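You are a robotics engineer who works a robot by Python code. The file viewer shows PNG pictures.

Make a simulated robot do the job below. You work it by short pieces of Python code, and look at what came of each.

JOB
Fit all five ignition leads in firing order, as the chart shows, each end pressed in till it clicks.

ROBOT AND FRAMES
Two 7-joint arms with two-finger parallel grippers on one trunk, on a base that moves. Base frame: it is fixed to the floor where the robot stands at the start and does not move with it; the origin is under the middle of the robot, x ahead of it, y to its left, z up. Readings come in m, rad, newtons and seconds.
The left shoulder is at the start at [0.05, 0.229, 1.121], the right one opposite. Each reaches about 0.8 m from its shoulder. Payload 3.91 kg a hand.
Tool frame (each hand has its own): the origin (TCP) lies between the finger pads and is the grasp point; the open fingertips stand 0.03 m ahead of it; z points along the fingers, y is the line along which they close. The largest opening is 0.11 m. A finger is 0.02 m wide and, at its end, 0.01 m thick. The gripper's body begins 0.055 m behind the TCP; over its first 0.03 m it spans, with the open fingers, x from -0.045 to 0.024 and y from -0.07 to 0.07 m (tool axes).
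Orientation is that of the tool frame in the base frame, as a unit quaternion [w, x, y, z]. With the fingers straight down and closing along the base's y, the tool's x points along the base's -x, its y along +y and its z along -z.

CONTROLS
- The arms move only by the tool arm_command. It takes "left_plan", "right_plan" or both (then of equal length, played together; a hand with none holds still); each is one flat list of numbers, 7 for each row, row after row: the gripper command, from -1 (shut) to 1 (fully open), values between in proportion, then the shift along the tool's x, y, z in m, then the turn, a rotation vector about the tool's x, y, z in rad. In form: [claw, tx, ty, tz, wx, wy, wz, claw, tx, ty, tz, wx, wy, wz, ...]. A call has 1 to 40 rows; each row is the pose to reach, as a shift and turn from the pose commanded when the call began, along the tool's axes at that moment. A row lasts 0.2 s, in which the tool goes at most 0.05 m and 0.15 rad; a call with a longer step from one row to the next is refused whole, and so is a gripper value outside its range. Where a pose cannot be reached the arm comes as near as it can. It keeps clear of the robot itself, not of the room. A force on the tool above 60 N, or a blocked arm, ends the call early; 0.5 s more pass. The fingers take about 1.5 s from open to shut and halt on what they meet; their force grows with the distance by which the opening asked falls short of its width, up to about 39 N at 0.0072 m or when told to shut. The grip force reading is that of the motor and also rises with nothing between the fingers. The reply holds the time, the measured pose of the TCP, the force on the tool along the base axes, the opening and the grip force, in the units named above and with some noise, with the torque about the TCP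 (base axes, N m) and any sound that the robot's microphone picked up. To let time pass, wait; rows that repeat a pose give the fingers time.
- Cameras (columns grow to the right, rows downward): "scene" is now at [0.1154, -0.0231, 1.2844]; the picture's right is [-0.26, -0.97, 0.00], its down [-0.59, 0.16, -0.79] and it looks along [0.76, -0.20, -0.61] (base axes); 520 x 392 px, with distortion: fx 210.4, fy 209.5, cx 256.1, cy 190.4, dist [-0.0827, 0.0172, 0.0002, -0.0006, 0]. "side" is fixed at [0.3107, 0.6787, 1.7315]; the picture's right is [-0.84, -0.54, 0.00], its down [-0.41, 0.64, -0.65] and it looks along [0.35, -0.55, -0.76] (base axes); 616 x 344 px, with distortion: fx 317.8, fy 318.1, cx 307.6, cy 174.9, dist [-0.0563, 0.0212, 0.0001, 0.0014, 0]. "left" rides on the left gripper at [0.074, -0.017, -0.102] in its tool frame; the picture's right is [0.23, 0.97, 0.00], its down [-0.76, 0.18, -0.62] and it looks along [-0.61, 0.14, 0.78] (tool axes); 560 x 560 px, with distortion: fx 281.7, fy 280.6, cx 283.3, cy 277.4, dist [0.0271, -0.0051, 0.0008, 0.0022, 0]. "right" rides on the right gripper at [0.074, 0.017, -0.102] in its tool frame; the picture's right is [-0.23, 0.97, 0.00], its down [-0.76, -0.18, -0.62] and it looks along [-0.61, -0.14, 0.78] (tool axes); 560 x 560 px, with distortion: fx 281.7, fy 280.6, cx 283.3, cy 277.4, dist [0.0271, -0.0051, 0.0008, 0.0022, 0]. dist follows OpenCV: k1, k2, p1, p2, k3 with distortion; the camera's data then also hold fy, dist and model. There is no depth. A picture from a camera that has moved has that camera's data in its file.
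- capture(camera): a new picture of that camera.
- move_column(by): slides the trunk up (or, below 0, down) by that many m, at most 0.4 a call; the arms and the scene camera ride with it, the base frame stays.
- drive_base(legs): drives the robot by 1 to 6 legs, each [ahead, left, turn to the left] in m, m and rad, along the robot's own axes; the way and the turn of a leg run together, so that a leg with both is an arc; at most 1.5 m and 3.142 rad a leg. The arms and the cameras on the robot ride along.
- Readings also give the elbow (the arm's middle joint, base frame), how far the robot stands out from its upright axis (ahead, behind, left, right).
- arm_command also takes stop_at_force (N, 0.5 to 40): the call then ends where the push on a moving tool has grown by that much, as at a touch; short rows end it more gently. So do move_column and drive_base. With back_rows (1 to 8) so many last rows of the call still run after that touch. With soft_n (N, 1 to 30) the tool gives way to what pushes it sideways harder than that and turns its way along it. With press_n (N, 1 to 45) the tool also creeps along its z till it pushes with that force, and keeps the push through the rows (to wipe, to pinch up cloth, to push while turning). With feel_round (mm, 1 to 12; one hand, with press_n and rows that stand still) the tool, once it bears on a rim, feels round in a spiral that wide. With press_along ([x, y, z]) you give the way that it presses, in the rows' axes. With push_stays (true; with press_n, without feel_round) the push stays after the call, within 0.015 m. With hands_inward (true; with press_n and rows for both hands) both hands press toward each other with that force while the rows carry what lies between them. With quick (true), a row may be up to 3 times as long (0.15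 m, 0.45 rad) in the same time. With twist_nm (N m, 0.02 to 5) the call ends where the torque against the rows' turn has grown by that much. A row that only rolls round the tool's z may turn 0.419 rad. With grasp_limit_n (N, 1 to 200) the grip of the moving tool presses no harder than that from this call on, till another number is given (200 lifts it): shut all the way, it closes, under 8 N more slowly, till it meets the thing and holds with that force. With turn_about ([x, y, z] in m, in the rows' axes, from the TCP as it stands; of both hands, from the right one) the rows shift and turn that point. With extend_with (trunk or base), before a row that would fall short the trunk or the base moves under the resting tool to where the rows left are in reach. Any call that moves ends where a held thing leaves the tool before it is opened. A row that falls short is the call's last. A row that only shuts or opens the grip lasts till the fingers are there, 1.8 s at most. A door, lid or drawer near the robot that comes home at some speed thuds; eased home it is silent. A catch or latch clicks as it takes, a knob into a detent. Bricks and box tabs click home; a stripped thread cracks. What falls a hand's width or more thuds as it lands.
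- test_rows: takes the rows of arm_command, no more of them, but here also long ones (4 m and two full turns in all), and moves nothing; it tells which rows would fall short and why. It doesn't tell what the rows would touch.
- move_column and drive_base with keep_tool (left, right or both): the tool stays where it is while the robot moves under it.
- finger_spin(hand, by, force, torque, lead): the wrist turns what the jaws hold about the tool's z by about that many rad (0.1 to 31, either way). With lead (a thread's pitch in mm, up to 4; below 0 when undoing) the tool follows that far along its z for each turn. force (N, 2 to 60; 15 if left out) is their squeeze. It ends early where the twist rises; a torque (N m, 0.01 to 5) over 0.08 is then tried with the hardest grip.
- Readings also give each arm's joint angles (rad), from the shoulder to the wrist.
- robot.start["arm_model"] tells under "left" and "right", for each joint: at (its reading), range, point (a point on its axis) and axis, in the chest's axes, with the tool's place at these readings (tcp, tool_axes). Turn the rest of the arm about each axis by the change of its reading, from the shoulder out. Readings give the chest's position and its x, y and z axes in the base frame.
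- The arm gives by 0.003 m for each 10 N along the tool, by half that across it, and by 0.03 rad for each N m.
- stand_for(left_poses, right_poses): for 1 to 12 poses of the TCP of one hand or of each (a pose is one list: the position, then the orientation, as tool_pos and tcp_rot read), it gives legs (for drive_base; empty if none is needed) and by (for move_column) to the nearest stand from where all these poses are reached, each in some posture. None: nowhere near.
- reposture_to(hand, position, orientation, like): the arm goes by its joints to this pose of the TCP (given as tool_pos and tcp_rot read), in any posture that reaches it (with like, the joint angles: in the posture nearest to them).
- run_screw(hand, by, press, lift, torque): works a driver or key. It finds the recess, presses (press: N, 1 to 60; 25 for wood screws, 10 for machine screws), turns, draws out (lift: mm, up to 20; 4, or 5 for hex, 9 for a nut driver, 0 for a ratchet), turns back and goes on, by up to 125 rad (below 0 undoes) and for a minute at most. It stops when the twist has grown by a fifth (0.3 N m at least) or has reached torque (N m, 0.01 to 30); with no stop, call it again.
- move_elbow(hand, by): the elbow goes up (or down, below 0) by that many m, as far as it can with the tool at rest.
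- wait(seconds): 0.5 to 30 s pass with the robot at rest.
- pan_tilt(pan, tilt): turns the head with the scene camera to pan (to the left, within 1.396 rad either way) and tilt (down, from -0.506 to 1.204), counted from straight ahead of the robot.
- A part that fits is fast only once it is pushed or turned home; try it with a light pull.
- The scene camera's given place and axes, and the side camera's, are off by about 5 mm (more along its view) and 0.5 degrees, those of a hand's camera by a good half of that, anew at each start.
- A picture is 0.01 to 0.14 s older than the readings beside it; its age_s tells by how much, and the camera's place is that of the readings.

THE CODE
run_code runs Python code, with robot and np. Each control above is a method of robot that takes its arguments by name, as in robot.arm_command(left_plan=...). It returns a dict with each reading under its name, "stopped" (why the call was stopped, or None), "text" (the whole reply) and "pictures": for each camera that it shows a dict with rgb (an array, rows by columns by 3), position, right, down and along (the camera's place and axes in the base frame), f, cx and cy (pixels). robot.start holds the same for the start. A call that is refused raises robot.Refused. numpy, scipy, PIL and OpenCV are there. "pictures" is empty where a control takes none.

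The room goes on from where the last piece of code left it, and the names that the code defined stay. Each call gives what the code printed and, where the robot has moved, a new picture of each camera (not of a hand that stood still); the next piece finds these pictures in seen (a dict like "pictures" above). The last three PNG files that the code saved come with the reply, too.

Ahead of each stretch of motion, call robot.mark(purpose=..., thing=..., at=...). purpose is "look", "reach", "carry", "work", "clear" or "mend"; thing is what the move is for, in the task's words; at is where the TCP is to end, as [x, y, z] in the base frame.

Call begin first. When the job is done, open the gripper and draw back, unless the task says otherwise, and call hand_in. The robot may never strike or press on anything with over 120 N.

Request:
begin()

```text
The code runs in /workdir/runs/start0.
t: 0.0
left_tool_pos: [0.31, 0.1679, 1.1485]
left_tcp_rot: [-0.001, -0.001, 1.0, 0.0]
left_ft_force: [0.8, -0.3, 0.1]
left_torque: [-0.01, 0.01, 0.01]
left_width: 0.1102
left_finger_force: 0.2
left_joint angles: [2.053, 0.817, -1.321, 2.075, 2.18, -1.901, 1.408]
left_elbow: [0.2491, 0.4417, 1.2311]
right_tool_pos: [0.3668, -0.1963, 1.1365]
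right_tcp_rot: [-0.001, 0.001, 1.0, 0.0]
right_ft_force: [0.0, 0.5, -0.2]
right_torque: [-0.06, 0.02, 0.02]
right_width: 0.1099
right_finger_force: 0.1
right_joint angles: [1.861, 0.826, -1.216, 1.934, -1.15, 2.011, -1.902]
right_elbow: [0.2639, -0.4428, 1.1901]
trunk travel left (down, up): [-0.341, 0.162]
robot x, y, heading: [0.0012, -0.0016, -0.0]
stands out: [0.412, 0.295, 0.506, 0.512]
chest position: [-0.0004, 0.0005, 1.1211]
chest axes: [[1.0, 0.0, 0.0], [0.0, 1.0, 0.0], [0.0, 0.0, 1.0]]
head pan, tilt: [-0.262, 0.661]
at 0 s; pictures: scene, right, left, side
```

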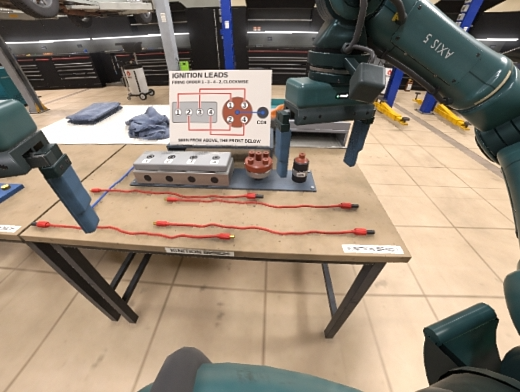

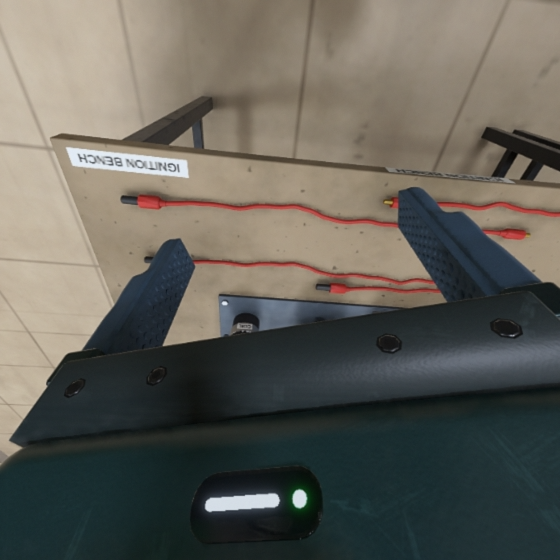

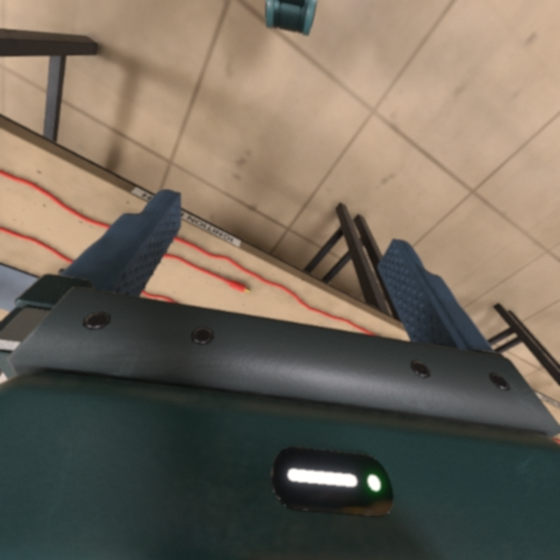

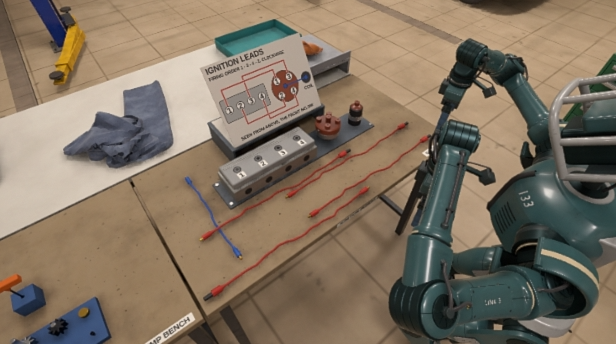

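```python
import cv2, os
from PIL import Image
print(robot.start.keys())
P=robot.start['pictures']
for k,v in P.items():
    print(k,{a:(b if a!='rgb' else b.shape) for a,b in v.items()})
def crop(p,box,s,name):
    im=Image.fromarray(p['rgb'] if isinstance(p,dict) else p).crop(box)
    im=im.resize((int(im.width*s),int(im.height*s)),Image.LANCZOS); im.save(name)
crop(P['scene'],(120,60,330,200),6,'a.png')
crop(P['side'],(190,30,400,210),6,'b.png')
crop(P['side'],(170,100,450,320),4,'c.png')
print(robot.start['arm_model'])
```

```text
dict_keys(['stopped', 'text', 't', 'left_tool_pos', 'left_tcp_rot', 'left_ft_force', 'left_torque', 'left_width', 'left_finger_force', 'left_joint angles', 'left_elbow', 'right_tool_pos', 'right_tcp_rot', 'right_ft_force', 'right_torque', 'right_width', 'right_finger_force', 'right_joint angles', 'right_elbow', 'trunk travel left (down, up)', 'robot x, y, heading', 'stands out', 'chest position', 'chest axes', 'head pan, tilt', 'pictures', 'arm_model'])
scene {'position': array([ 0.1154, -0.0231,  1.2844]), 'right': array([-0.2589, -0.9659,  0.    ]), 'down': array([-0.5934,  0.1591, -0.789 ]), 'along': array([ 0.7621, -0.2043, -0.6144]), 'f': 210.4, 'cx': 256.1, 'cy': 190.4, 'fy': 209.5, 'dist': array([-0.0827,  0.0172,  0.0002, -0.0006,  0.    ]), 'model': 'radial', 'age_s': 0.054, 'rgb': (392, 520, 3)}
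right {'position': array([ 0.2931, -0.1803,  1.2385]), 'right': array([0.2274, 0.9738, 0.0015]), 'down': array([ 0.761 , -0.1787,  0.6237]), 'along': array([ 0.6076, -0.1406, -0.7816]), 'f': 281.7, 'cx': 283.3, 'cy': 277.4, 'fy': 280.6, 'dist': array([ 0.0271, -0.0051,  0.0008,  0.0022,  0.    ]), 'model': 'radial', 'age_s': 0.041, 'rgb': (560, 560, 3)}
left {'position': array([0.2361, 0.1503, 1.2507]), 'right': array([-2.290e-01,  9.734e-01, -5.000e-04]), 'down': array([0.761 , 0.1793, 0.6235]), 'along': array([ 0.607 ,  0.1423, -0.7818]), 'f': 281.7, 'cx': 283.3, 'cy': 277.4, 'fy': 280.6, 'dist': array([ 0.0271, -0.0051,  0.0008,  0.0022,  0.    ]), 'model': 'radial', 'age_s': 0.054, 'rgb': (560, 560, 3)}
side {'position': array([0.3107, 0.6787, 1.7315]), 'right': array([-0.8426, -0.5386,  0.    ]), 'down': array([-0.4081,  0.6384, -0.6526]), 'along': array([ 0.3515, -0.5498, -0.7577]), 'f': 317.8, 'cx': 307.6, 'cy': 174.9, 'fy': 318.1, 'dist': array([-0.0563,  0.0212,  0.0001,  0.0014,  0.    ]), 'model': 'radial', 'age_s': 0.069, 'rgb': (344, 616, 3)}
{'left': {'at': [2.05198, 0.81629, -1.32104, 2.07572, 2.18044, -1.90031, 1.40883], 'range': [[-1.15192, 2.96706], [-0.40143, 2.56563], [-2.56563, 2.56563], [0.03491, 2.51327], [-2.86234, 2.86234], [-2.00713, 2.00713], [-3.00197, 3.00197]], 'point': [[0.05, 0.1646, 0.0], [0.05, 0.229, 0.0], [0.1065, 0.2968, 0.0295], [0.2485, 0.4416, 0.1092], [0.2788, 0.3583, 0.1512], [0.3102, 0.1679, 0.2174], [0.3102, 0.1679, 0.1624]], 'axis': [[0.0, -1.0, 0.0], [-0.4629, 0.0, 0.8864], [-0.6072, -0.7286, -0.3171], [0.6081, -0.1693, -0.7756], [-0.1539, 0.9333, -0.3244], [-0.9867, -0.1627, 0.0], [-0.0002, 0.0009, 1.0]], 'slides': [False, False, False, False, False, False, False], 'tcp': [0.3102, 0.1677, 0.0274], 'tool_axes': [[-1.0, -0.0014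, -0.0001], [-0.0014, 1.0, -0.0009], [0.0002, -0.0009, -1.0]]}, 'right': {'at': [1.86087, 0.82572, -1.21737, 1.93348, -1.15087, 2.00992, -1.90258], 'range': [[-1.15192, 2.96706], [-0.40143, 2.56563], [-2.56563, 2.56563], [0.03491, 2.51327], [-2.86234, 2.86234], [-2.00713, 2.00713], [-3.00197, 3.00197]], 'point': [[0.05, -0.1646, 0.0], [0.05, -0.229, 0.0], [0.1104, -0.2974, 0.018], [0.2627, -0.4441, 0.0707], [0.3071, -0.3712, 0.119], [0.3672, -0.1967, 0.2058], [0.3672, -0.1967, 0.1508]], 'axis': [[0.0, -1.0, 0.0], [0.2861, 0.0, -0.9582], [0.6497, -0.735, 0.194], [-0.5122, -0.2347, 0.8262], [0.2947, 0.8555, 0.4258], [-0.9455, 0.3257, -0.0001], [0.0003, 0.0005, -1.0]], 'slides': [False, False, False, False, False, False, False], 'tcp': [0.3673, -0.1966, 0.0158], 'tool_axes': [[-1.0, -0.0001, -0.0003], [-0.0001, 1.0, 0.0005], [0.0003, 0.0005, -1.0]]}}
at 0 s; pictures: a.png, b.png, c.png
```

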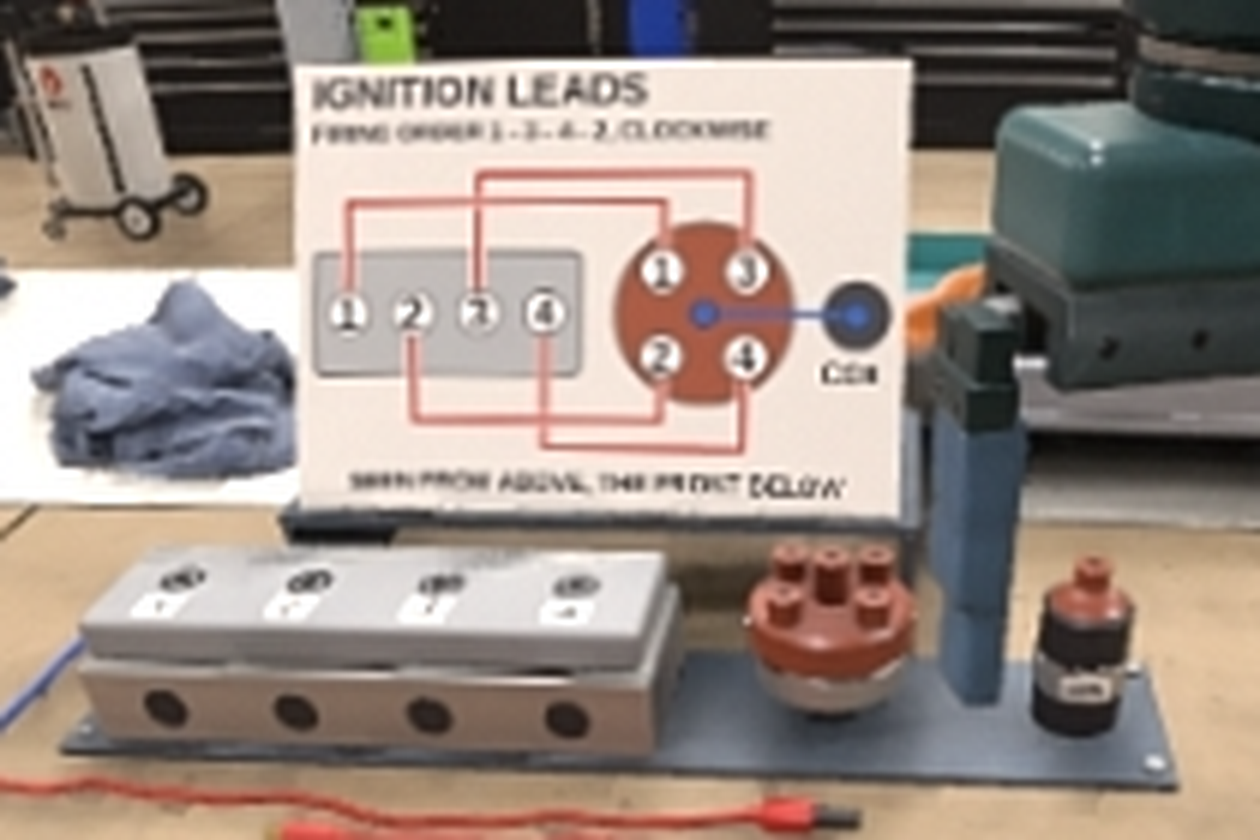

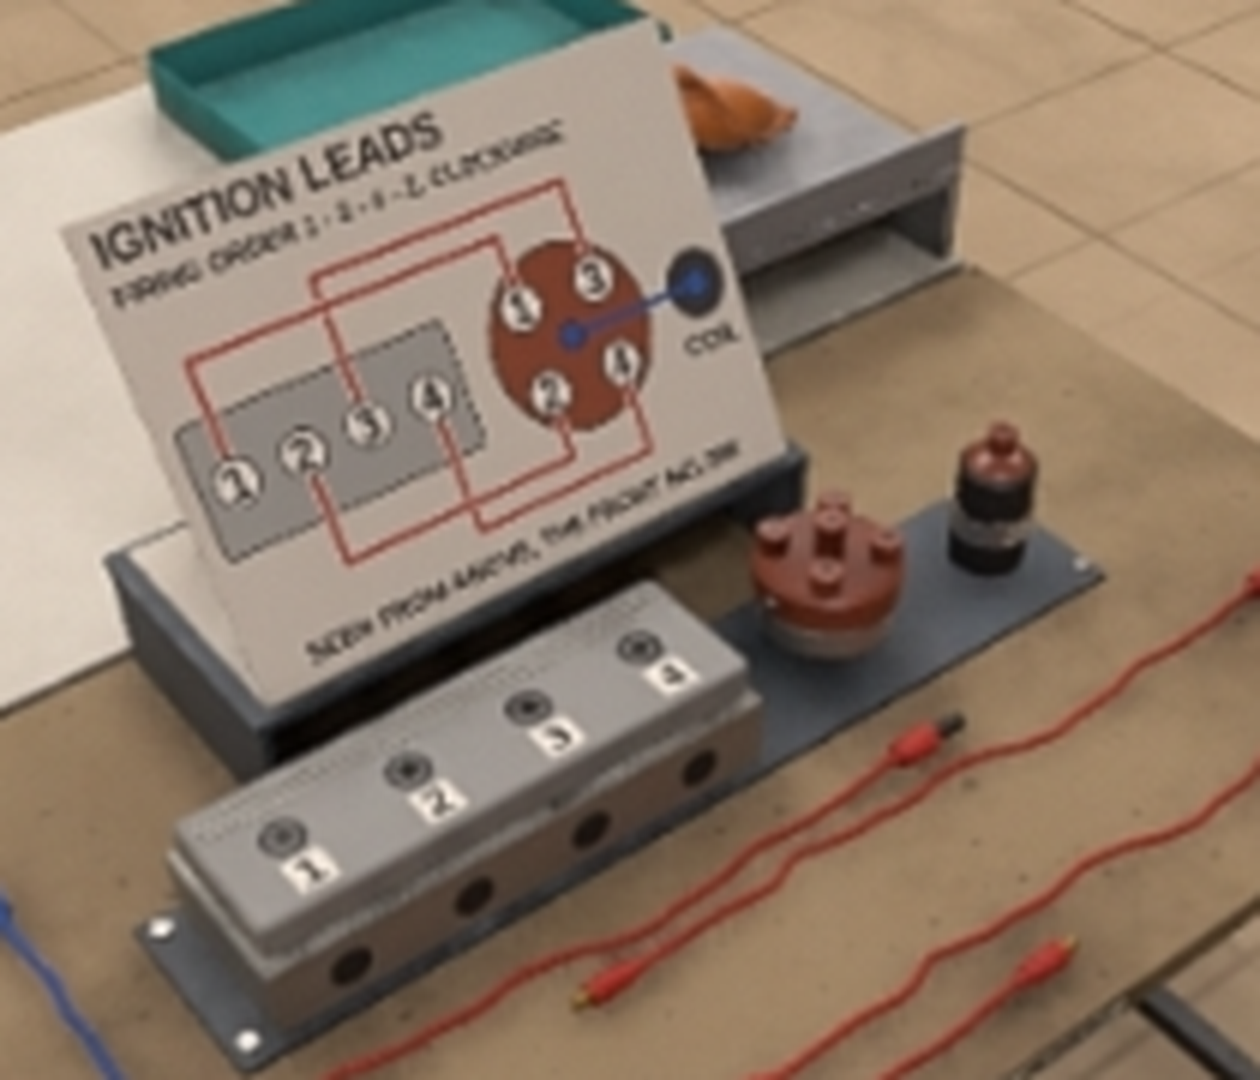

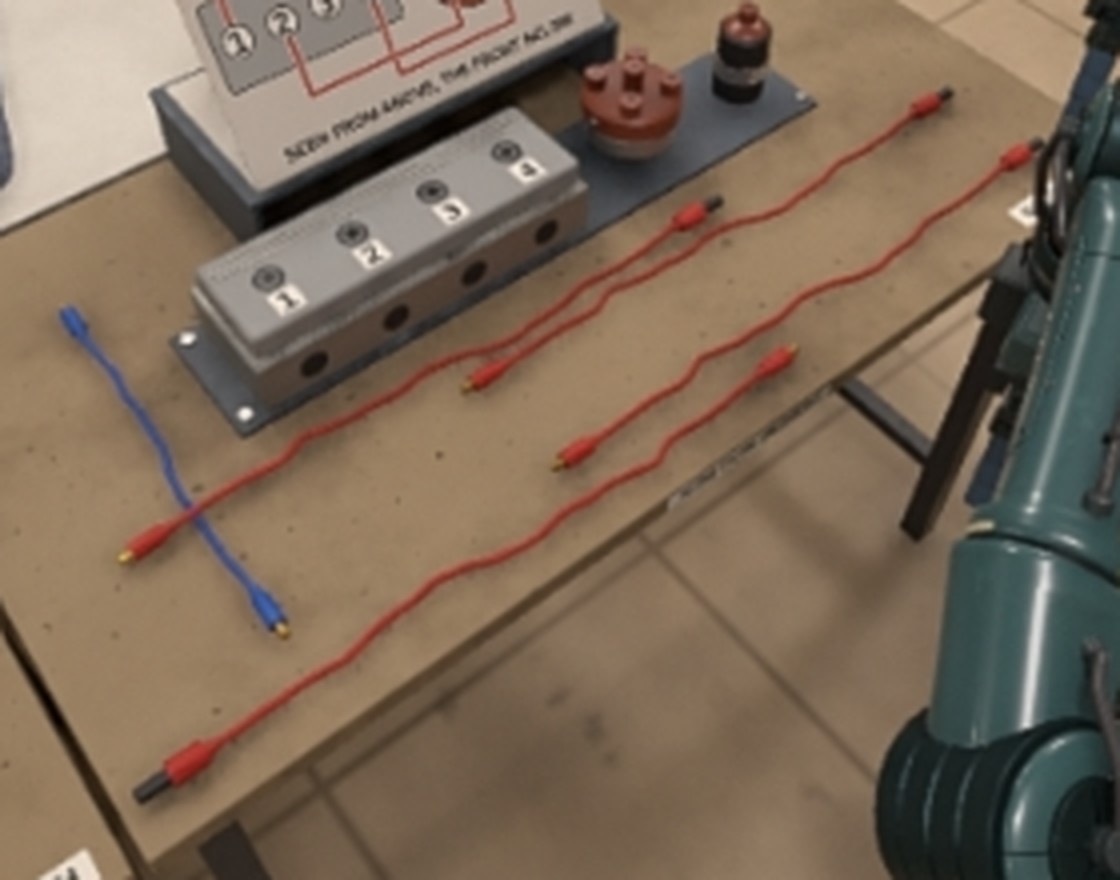

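```python
from scipy.spatial.transform import Rotation as Rot
np.set_printoptions(precision=4,suppress=True,linewidth=150)
def Kof(p): return np.array([[p['f'],0,p['cx']],[0,p.get('fy',p['f']),p['cy']],[0,0,1.]])
def Rof(p): return np.array([p['right'],p['down'],p['along']]).T
def ray(p,uv):
    n=cv2.undistortPointsIter(np.array([[uv]],float),Kof(p),np.array(p['dist'],float),None,None,(3,50,1e-9))[0,0]
    d=Rof(p)@np.array([n[0],n[1],1]); return np.array(p['position'],float),d/np.linalg.norm(d)
def proj(p,X):
    X=np.atleast_2d(X).astype(float); c=(X-p['position'])@Rof(p)
    uv,_=cv2.projectPoints(c.reshape(-1,1,3),np.zeros(3),np.zeros(3),Kof(p),np.array(p['dist'],float))
    return uv.reshape(-1,2).squeeze()
def onz(p,uv,z):
    o,d=ray(p,uv); return o+d*(z-o[2])/d[2]
def tri(obs):
    A=np.zeros((3,3));b=np.zeros(3)
    for p,uv in obs:
        o,d=ray(p,uv);M=np.eye(3)-np.outer(d,d);A+=M;b+=M@o
    X=np.linalg.solve(A,b)
    return X,[np.round(proj(p,X)-np.array(uv),1) for p,uv in obs]
def cap(cam,n=1):
    ims=[]
    for i in range(n):
        r=robot.capture(camera=cam); p=r['pictures'][cam]; ims.append(p['rgb'].astype(float))
    p=dict(p); p['rgb']=np.clip(np.mean(ims,0)+.5,0,255).astype(np.uint8); return p
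from PIL import ImageDraw
def view(p,box,s,name,step=10,pts=None):
    im=Image.fromarray(p['rgb']).crop(box)
    im=im.resize((int(im.width*s),int(im.height*s)),Image.BICUBIC); d=ImageDraw.Draw(im)
    for u in range((box[0]//step+1)*step,box[2],step):
        x=(u-box[0]+.5)*s; d.line([x,0,x,8],fill=(255,255,0)); d.text((x+2,8),str(u),fill=(255,255,0))
        for v in range((box[1]//step+1)*step,box[3],step):
            y=(v-box[1]+.5)*s; d.ellipse([x-1,y-1,x+1,y+1],fill=(0,255,255))
    for v in range((box[1]//step+1)*step,box[3],step):
        y=(v-box[1]+.5)*s; d.line([0,y,8,y],fill=(255,255,0)); d.text((10,y-5),str(v),fill=(255,255,0))
    if pts is not None:
        for u,v in np.atleast_2d(pts):
            x=(u-box[0]+.5)*s;y=(v-box[1]+.5)*s; d.ellipse([x-1.5,y-1.5,x+1.5,y+1.5],fill=(0,255,0))
    im.save(name)
r=robot.capture(camera='scene'); print(r['text'])
S0=cap('scene',8);D0=cap('side',8);R0=cap('right',8);L0=cap('left',4)
view(S0,(20,140,210,260),7,'a.png'); view(S0,(210,140,420,270),6,'b.png'); view(R0,(40,120,560,350),2.6,'c.png',20)
```

```text
taken
at 0 s; pictures: a.png, b.png, c.png
```

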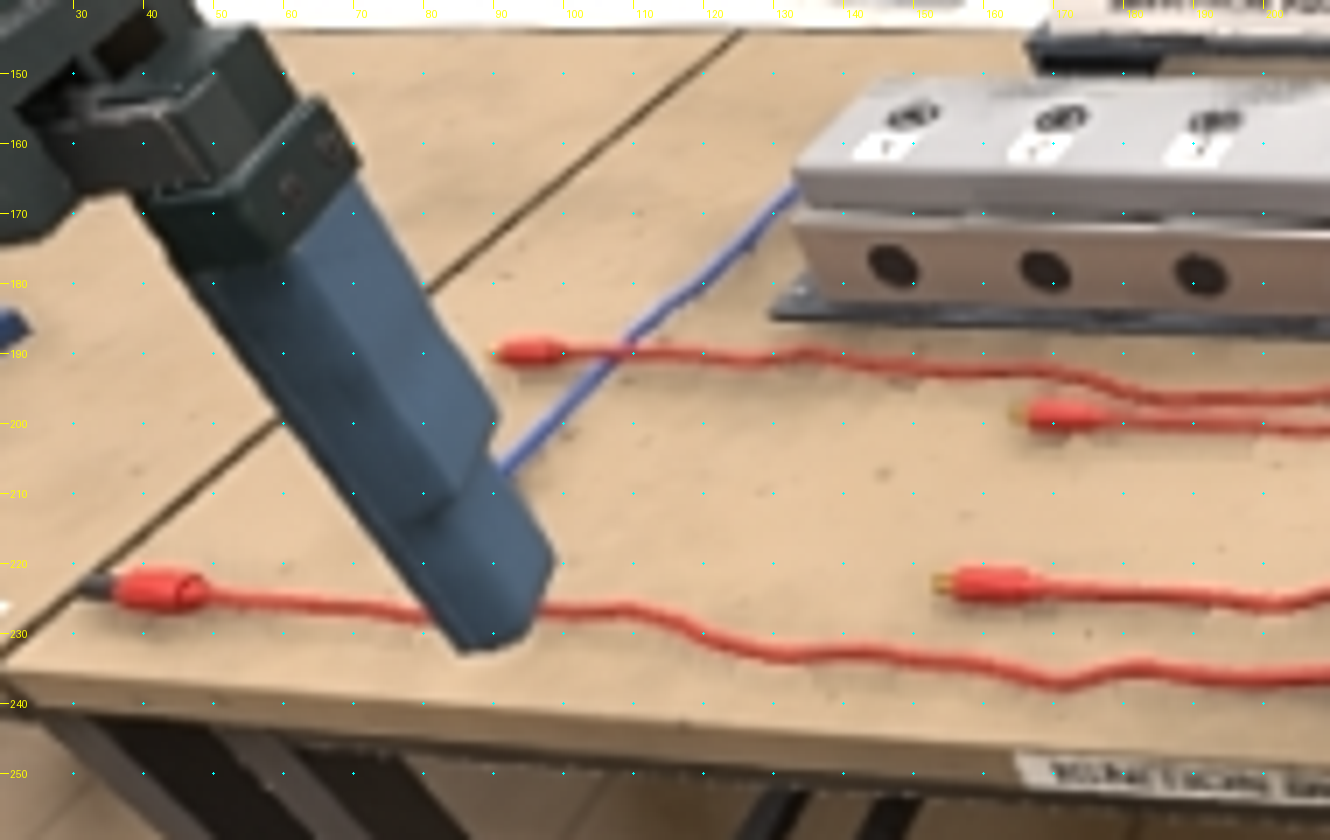

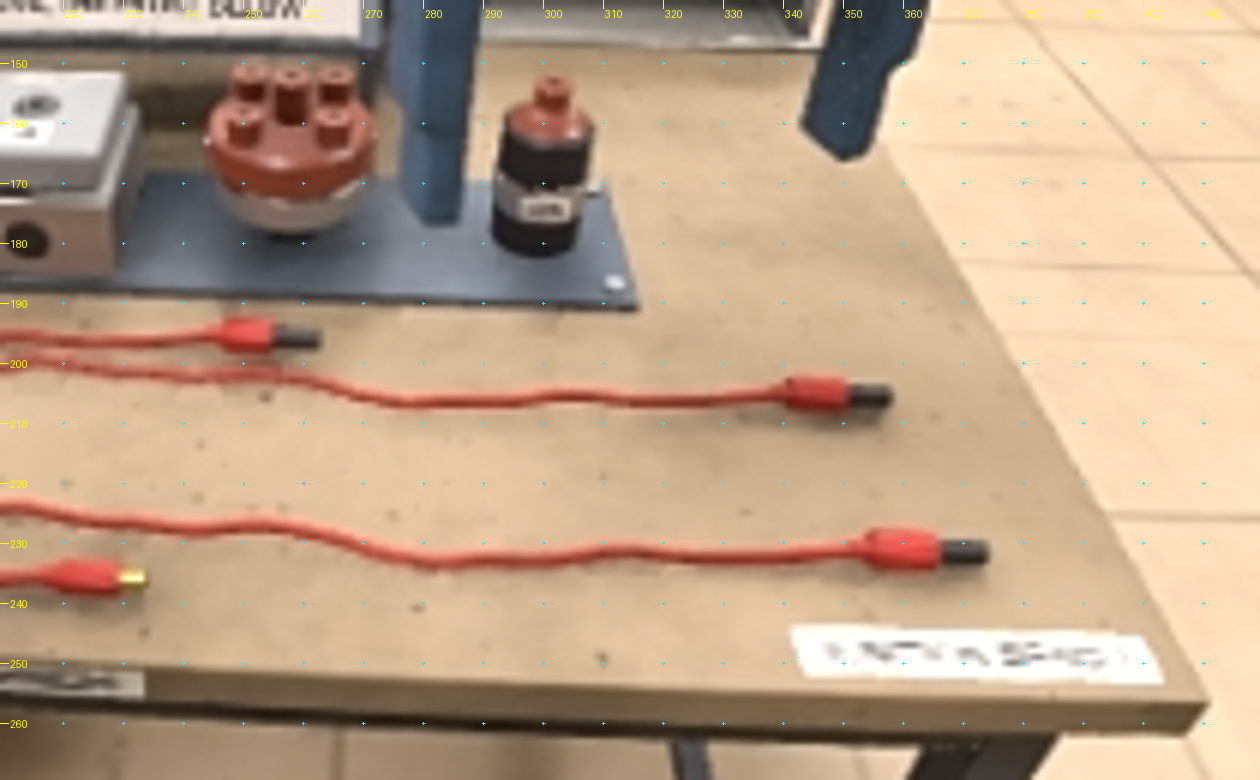

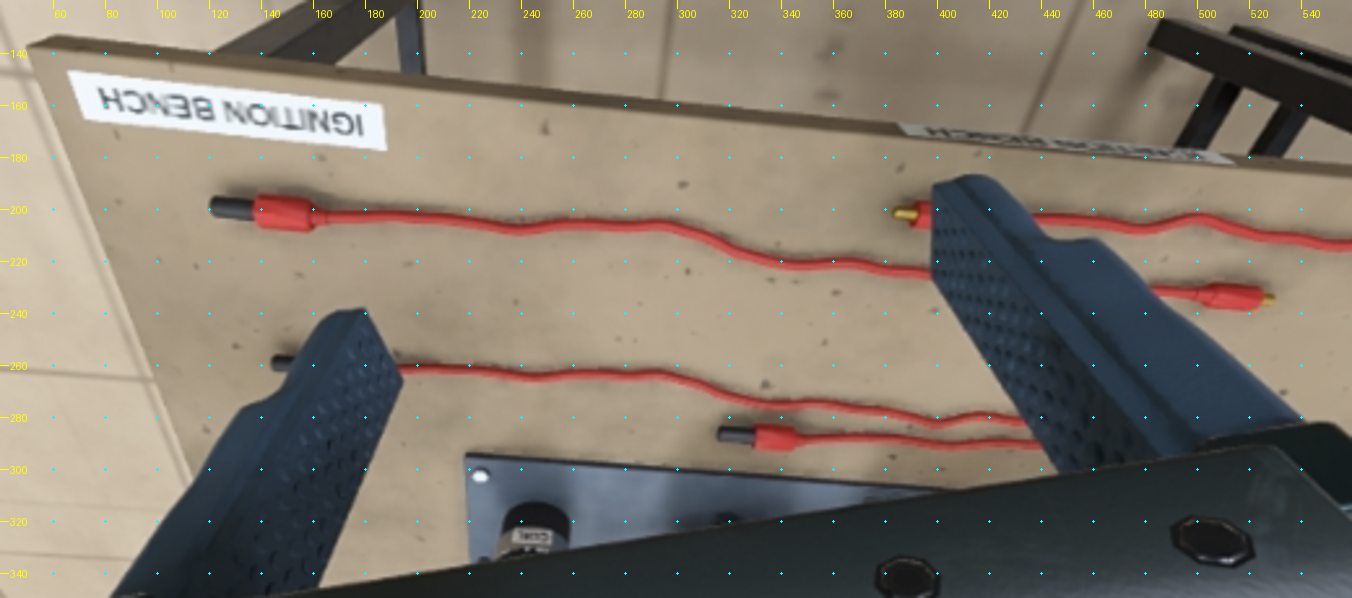

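```python
view(D0,(175,140,325,310),7,'a.png'); view(D0,(280,90,440,220),8,'b.png'); view(L0,(0,120,400,350),3,'c.png',20)
```

```text
at 0 s; pictures: a.png, b.png, c.png
```

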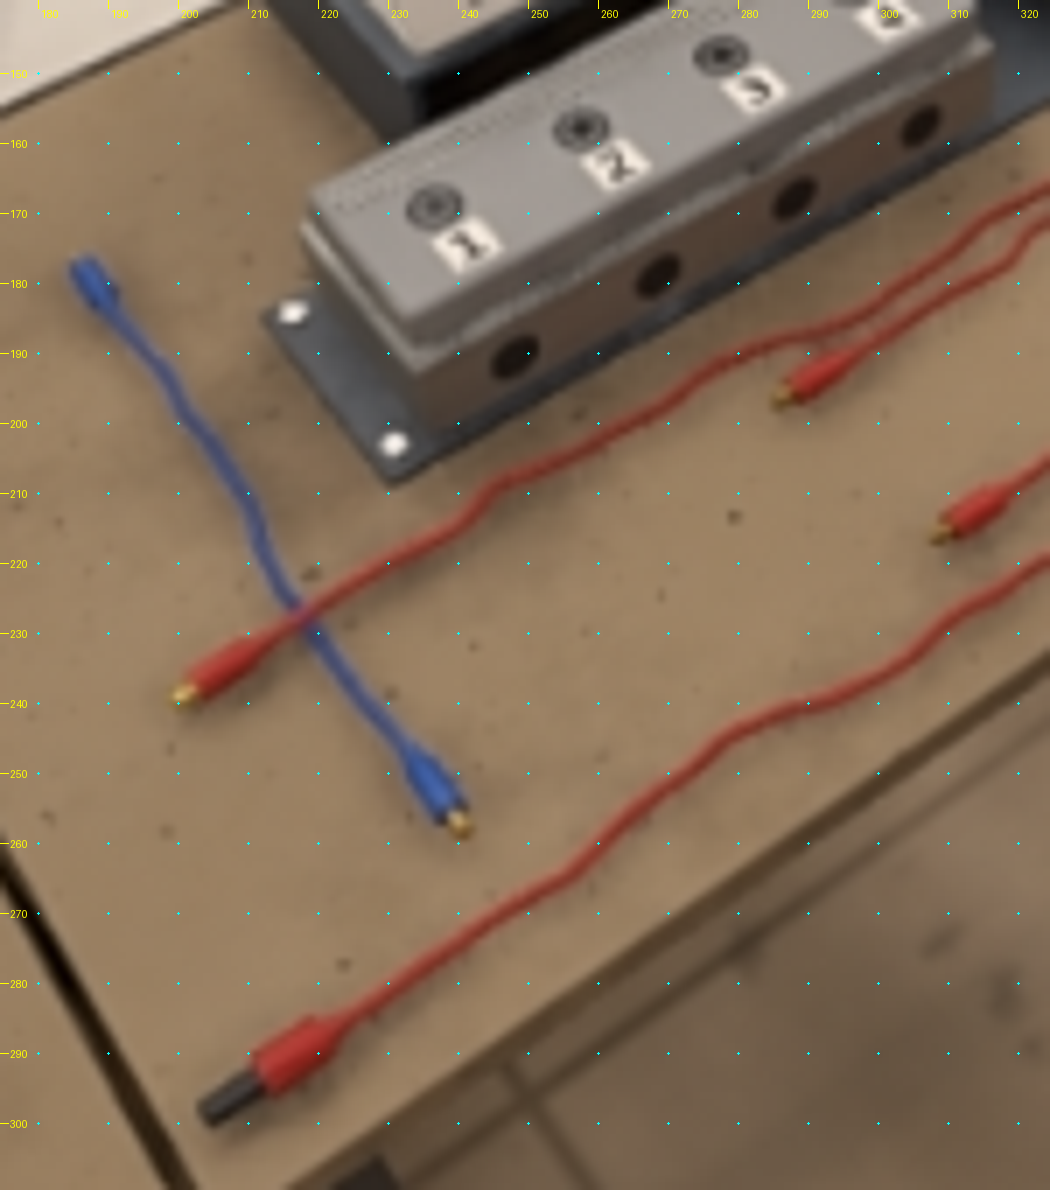

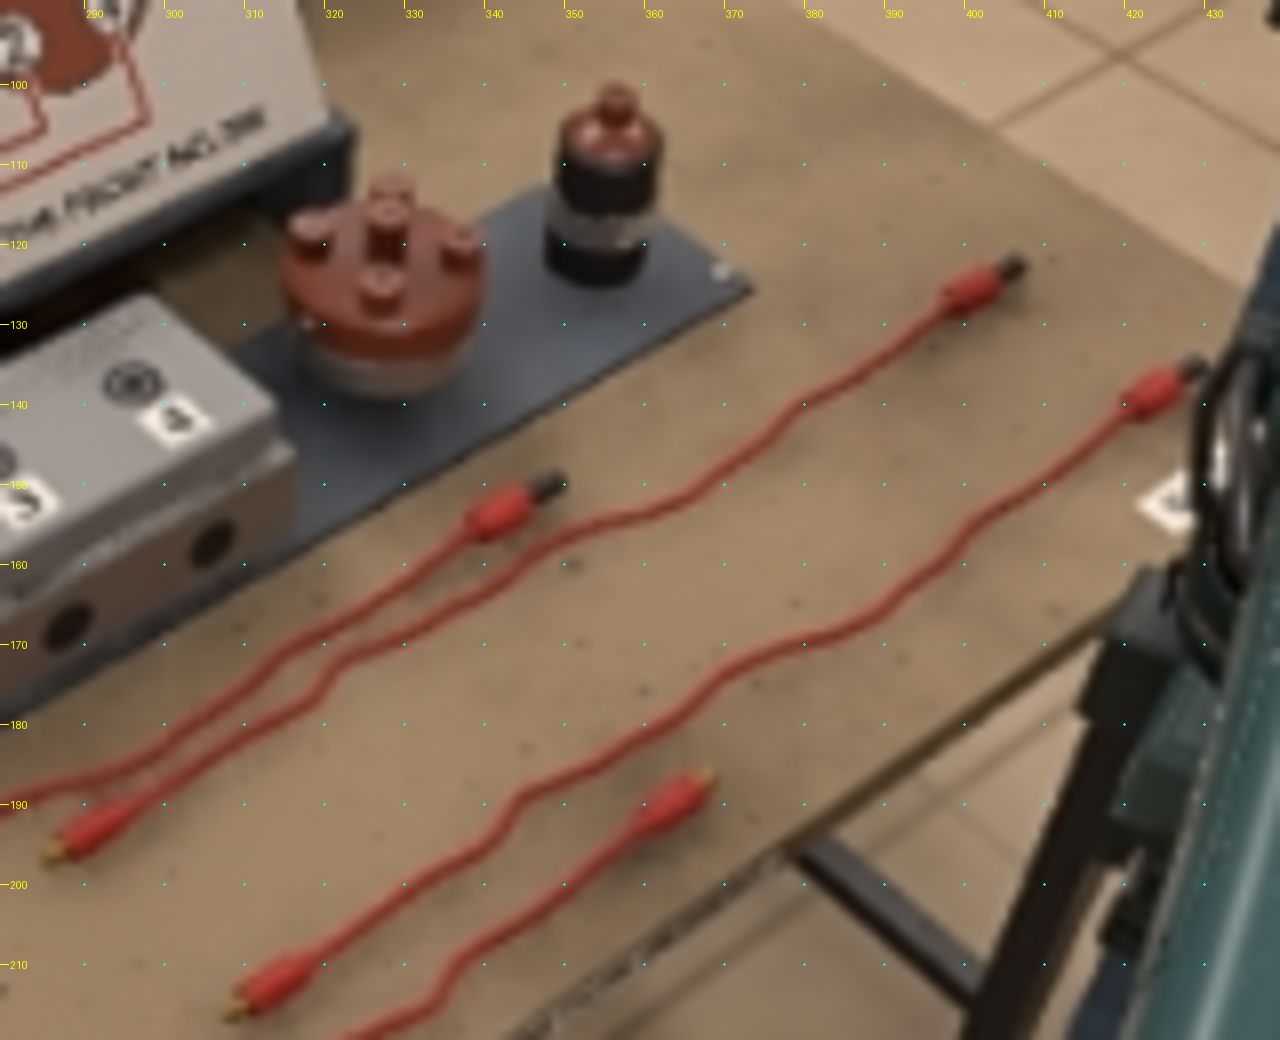

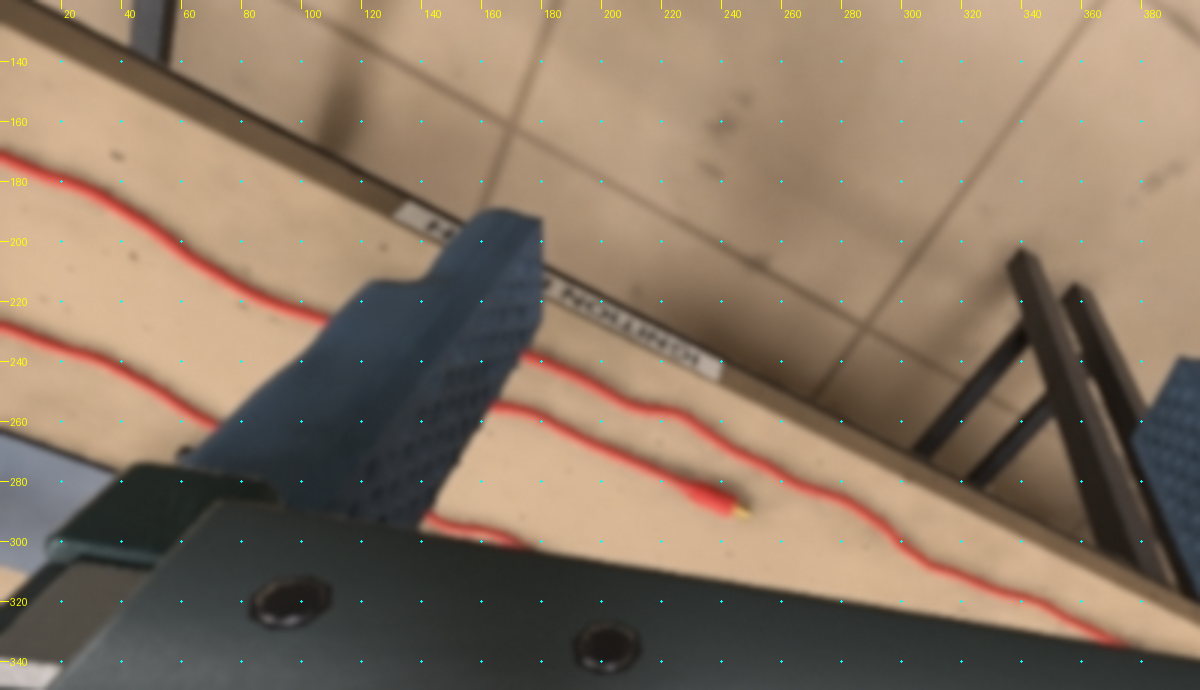

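```python
def px(box,s): return lambda x,y:(box[0]+x/s-.5,box[1]+y/s-.5)
sa=px((20,140),7);sb=px((210,140),6);rc=px((40,120),2.6);da=px((175,140),7);db=px((280,90),8);lc=px((0,120),3)
OBS={
'p1':[(S0,sa(913,116)),(D0,da(435,205))],
'p2':[(S0,sa(1061,118)),(D0,da(581,129))],
'p3':[(S0,sa(1216,121)),(D0,da(721,55))],
'p4':[(S0,sb(37,105)),(D0,db(133,384))],
'tRL':[(S0,sb(250,73)),(D0,db(311,224))],
'tRR':[(S0,sb(337,74)),(D0,db(391,183))],
'tFL':[(S0,sb(245,113)),(D0,db(380,282))],
'tFR':[(S0,sb(334,114)),(D0,db(463,239))],
'tC':[(S0,sb(291,76)),(D0,db(387,214))],
'coil':[(S0,sb(554,85)),(D0,db(618,95))],
'boltFR':[(S0,sb(615,283)),(D0,db(721,271)),(R0,rc(481,476))],
'boltFL':[(S0,sa(797,297)),(D0,da(394,444))],
'plateFR':[(S0,sb(638,307)),(D0,db(757,287)),(R0,rc(466,455))],
'A_brass':[(S0,sb(147,577)),(D0,db(714,775)),(R0,rc(893,213))],
'A_black':[(S0,sa(80,586)),(D0,da(203,1115))],
'B_brass':[(S0,sa(932,584)),(D0,db(226,1016)),(R0,rc(1277,299)),(L0,lc(750,514))],
'B_black':[(S0,sb(988,552)),(D0,db(1203,364)),(R0,rc(210,206))],
'C_brass':[(S0,sa(1009,413)),(D0,db(44,860))],
'C_black':[(S0,sb(891,397)),(D0,db(1022,263)),(R0,rc(272,363))],
'D_brass':[(S0,sa(486,353)),(D0,da(175,699))],
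'D_black':[(S0,sb(320,338)),(D0,db(561,481)),(R0,rc(718,434))],
'spot':[(S0,sa(884,473)),(D0,da(734,517))],
'spot2':[(S0,sb(265,397)),(D0,db(573,566)),(R0,rc(766,385))],
'spot3':[(S0,sb(417,608)),(R0,rc(683,185)),(L0,lc(117,156))],
'corner':[(S0,sb(1210,703)),(R0,rc(27,47))],
}
X={}
for k,o in OBS.items():
    X[k],e=tri(o); print(k,X[k],e)
```

```text
p1 [0.9188 0.1898 0.8991] [array([ 0.5, -1. ]), array([0.1, 1.2])]
p2 [0.8909 0.1077 0.8989] [array([ 0.4, -0.8]), array([0.1, 0.9])]
p3 [0.8625 0.024  0.8989] [array([ 0.3, -0.7]), array([0. , 0.8])]
p4 [ 0.8344 -0.0585  0.8996] [array([ 0.2, -0.5]), array([-0. ,  0.5])]
tRL [ 0.8167 -0.1928  0.9128] [array([ 0.3, -0.5]), array([-0.1,  0.6])]
tRR [ 0.8003 -0.245   0.9123] [array([ 0.2, -0.3]), array([-0.1,  0.3])]
tFL [ 0.7667 -0.1765  0.9115] [array([ 0.1, -0.2]), array([-0. ,  0.2])]
tFR [ 0.7477 -0.2263  0.9133] [array([ 0., -0.]), array([-0.,  0.])]
tC [ 0.7828 -0.2097  0.9241] [array([ 0.1, -0.2]), array([-0. ,  0.3])]
coil [ 0.7301 -0.3602  0.9246] [array([ 0.1, -0.2]), array([-0. ,  0.2])]
boltFR [ 0.6667 -0.3911  0.8116] [array([0.7, 0.4]), array([0.1, 0.3]), array([1.1, 1.3])]
boltFL [0.891  0.275  0.8118] [array([ 0.7, -1.4]), array([0.3, 1.8])]
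plateFR [ 0.6466 -0.3973  0.806 ] [array([0.6, 0.5]), array([0.1, 0.1]), array([1. , 1.2])]
A_brass [ 0.5153 -0.0658  0.8074] [array([0.6, 0.2]), array([0.3, 0.4]), array([0.8, 1.5])]
A_black [0.7312 0.5745 0.8115] [array([ 1.2, -1.7]), array([0.7, 2. ])]
B_brass [0.631  0.1718 0.8103] [array([ 0.5, -1. ]), array([0.8, 1.3]), array([-1.1,  0.5]), array([0.6, 0.8])]
B_black [ 0.415  -0.4713  0.8087] [array([0.4, 0.8]), array([ 0.3, -0.4]), array([2. , 1.5])]
C_brass [0.7466 0.1465 0.8112] [array([ 0.4, -0.9]), array([0.2, 1. ])]
C_black [ 0.5288 -0.4963  0.809 ] [array([0.6, 0.6]), array([ 0.2, -0.2]), array([1.6, 1.1])]
D_brass [0.8802 0.4409 0.8119] [array([ 0.8, -1.3]), array([0.4, 1.8])]
D_black [ 0.6663 -0.1981  0.8093] [array([0.7, 0.2]), array([-0. ,  0.2]), array([1. , 0.7])]
spot [0.7275 0.2088 0.8005] [array([ 0.4, -0.8]), array([0.2, 0.9])]
spot2 [ 0.6361 -0.1565  0.7988] [array([0.7, 0.1]), array([0. , 0.4]), array([0.9, 0.9])]
spot3 [ 0.4688 -0.1881  0.7992] [array([0.7, 0.4]), array([1. , 0.2]), array([0.1, 0.7])]
corner [ 0.3126 -0.5151  0.8073] [array([ 0.5, -0.1]), array([1.1, 0.2])]
at 0 s; pictures: none, as the robot has not moved
```

```python
view(R0,(60,220,220,380),7,'a.png'); view(R0,(380,170,560,320),7,'b.png'); view(S0,(250,0,420,190),6,'c.png')
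th=np.arctan2(*(X['p1']-X['coil'])[[0,1]]); print(np.degrees(th))
Rb=Rot.from_euler('z',-th).as_matrix()
toB=lambda v:np.asarray(v)@Rb
toW=lambda v:np.asarray(v,float)@Rb.T
for k in X: print(k,toB(X[k]))
print('blue',toB(onz(D0,da(465,831),.81)),toB(onz(D0,da(82,262),.81)))
b1=px((120,60),6);b2=px((190,30),6)
for n,a,b in [('chTL',(293,65),(62,225)),('chTR',(910,60),(655,18)),('chBL',(298,505),(265,705)),('chBR',(900,520),(785,440)),('plFL',(280,515),(270,730)),('plFR',(920,527),(806,452)),('covFL',(82,622),(262,930)),('covFR',(640,638),(745,662)),('covRL',(160,548),(175,828)),('covRR',(665,553),(650,578))]:
    x,e=tri([(S0,b1(*a)),(D0,b2(*b))]);print(n,toB(x),e)
```

```text
18.93893582881925
p1 [0.8075 0.4777 0.8991]
p2 [0.8077 0.391  0.8989]
p3 [0.808  0.3026 0.8989]
p4 [0.8082 0.2154 0.8996]
tRL [0.835  0.0827 0.9128]
tRR [0.8365 0.028  0.9123]
tFL [0.7825 0.0819 0.9115]
tFR [0.7807 0.0286 0.9133]
tC [0.8085 0.0557 0.9241]
coil [ 0.8075 -0.1037  0.9246]
boltFR [ 0.7575 -0.1536  0.8116]
boltFL [0.7535 0.5493 0.8118]
plateFR [ 0.7405 -0.1659  0.806 ]
A_brass [0.5088 0.1051 0.8074]
A_black [0.5051 0.7808 0.8115]
B_brass [0.541  0.3673 0.8103]
B_black [ 0.5455 -0.3111  0.8087]
C_brass [0.6587 0.3809 0.8112]
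C_black [ 0.6613 -0.2978  0.809 ]
D_brass [0.6894 0.7027 0.8119]
D_black [0.6945 0.0289 0.8093]
spot [0.6204 0.4336 0.8005]
spot2 [0.6525 0.0585 0.7988]
spot3 [ 0.5045 -0.0257  0.7992]
corner [ 0.4629 -0.3857  0.8073]
blue [0.5553 0.6276 0.81  ] [0.9771 0.6206 0.81  ]
chTL [1.0406 0.4337 1.1709] [array([ 0.5, -1.2]), array([-0.2,  1.6])]
chTR [1.0412 0.0191 1.169 ] [array([ 0.2, -0.4]), array([-0.2,  0.4])]
chBL [0.9009 0.4347 0.9084] [array([ 0.4, -0.9]), array([0. , 1.2])]
chBR [0.9071 0.0123 0.9065] [array([ 0.7, -1.2]), array([-0.2,  1.4])]
plFL [0.8833 0.4416 0.9073] [array([ 0.3, -0.5]), array([0. , 0.7])]
plFR [0.8968 0.0007 0.9023] [array([ 0.2, -0.2]), array([-0.1,  0.3])]
covFL [0.7564 0.5216 0.8954] [array([ 0.5, -0.9]), array([0.1, 1.1])]
covFR [0.7611 0.1667 0.892 ] [array([ 0.4, -0.8]), array([-0. ,  0.8])]
covRL [0.8595 0.5226 0.8933] [array([ 0.4, -0.7]), array([0.1, 1. ])]
covRR [0.86   0.1679 0.8973] [array([ 0.3, -0.6]), array([-0. ,  0.7])]
at 0 s; pictures: a.png, b.png, c.png
```

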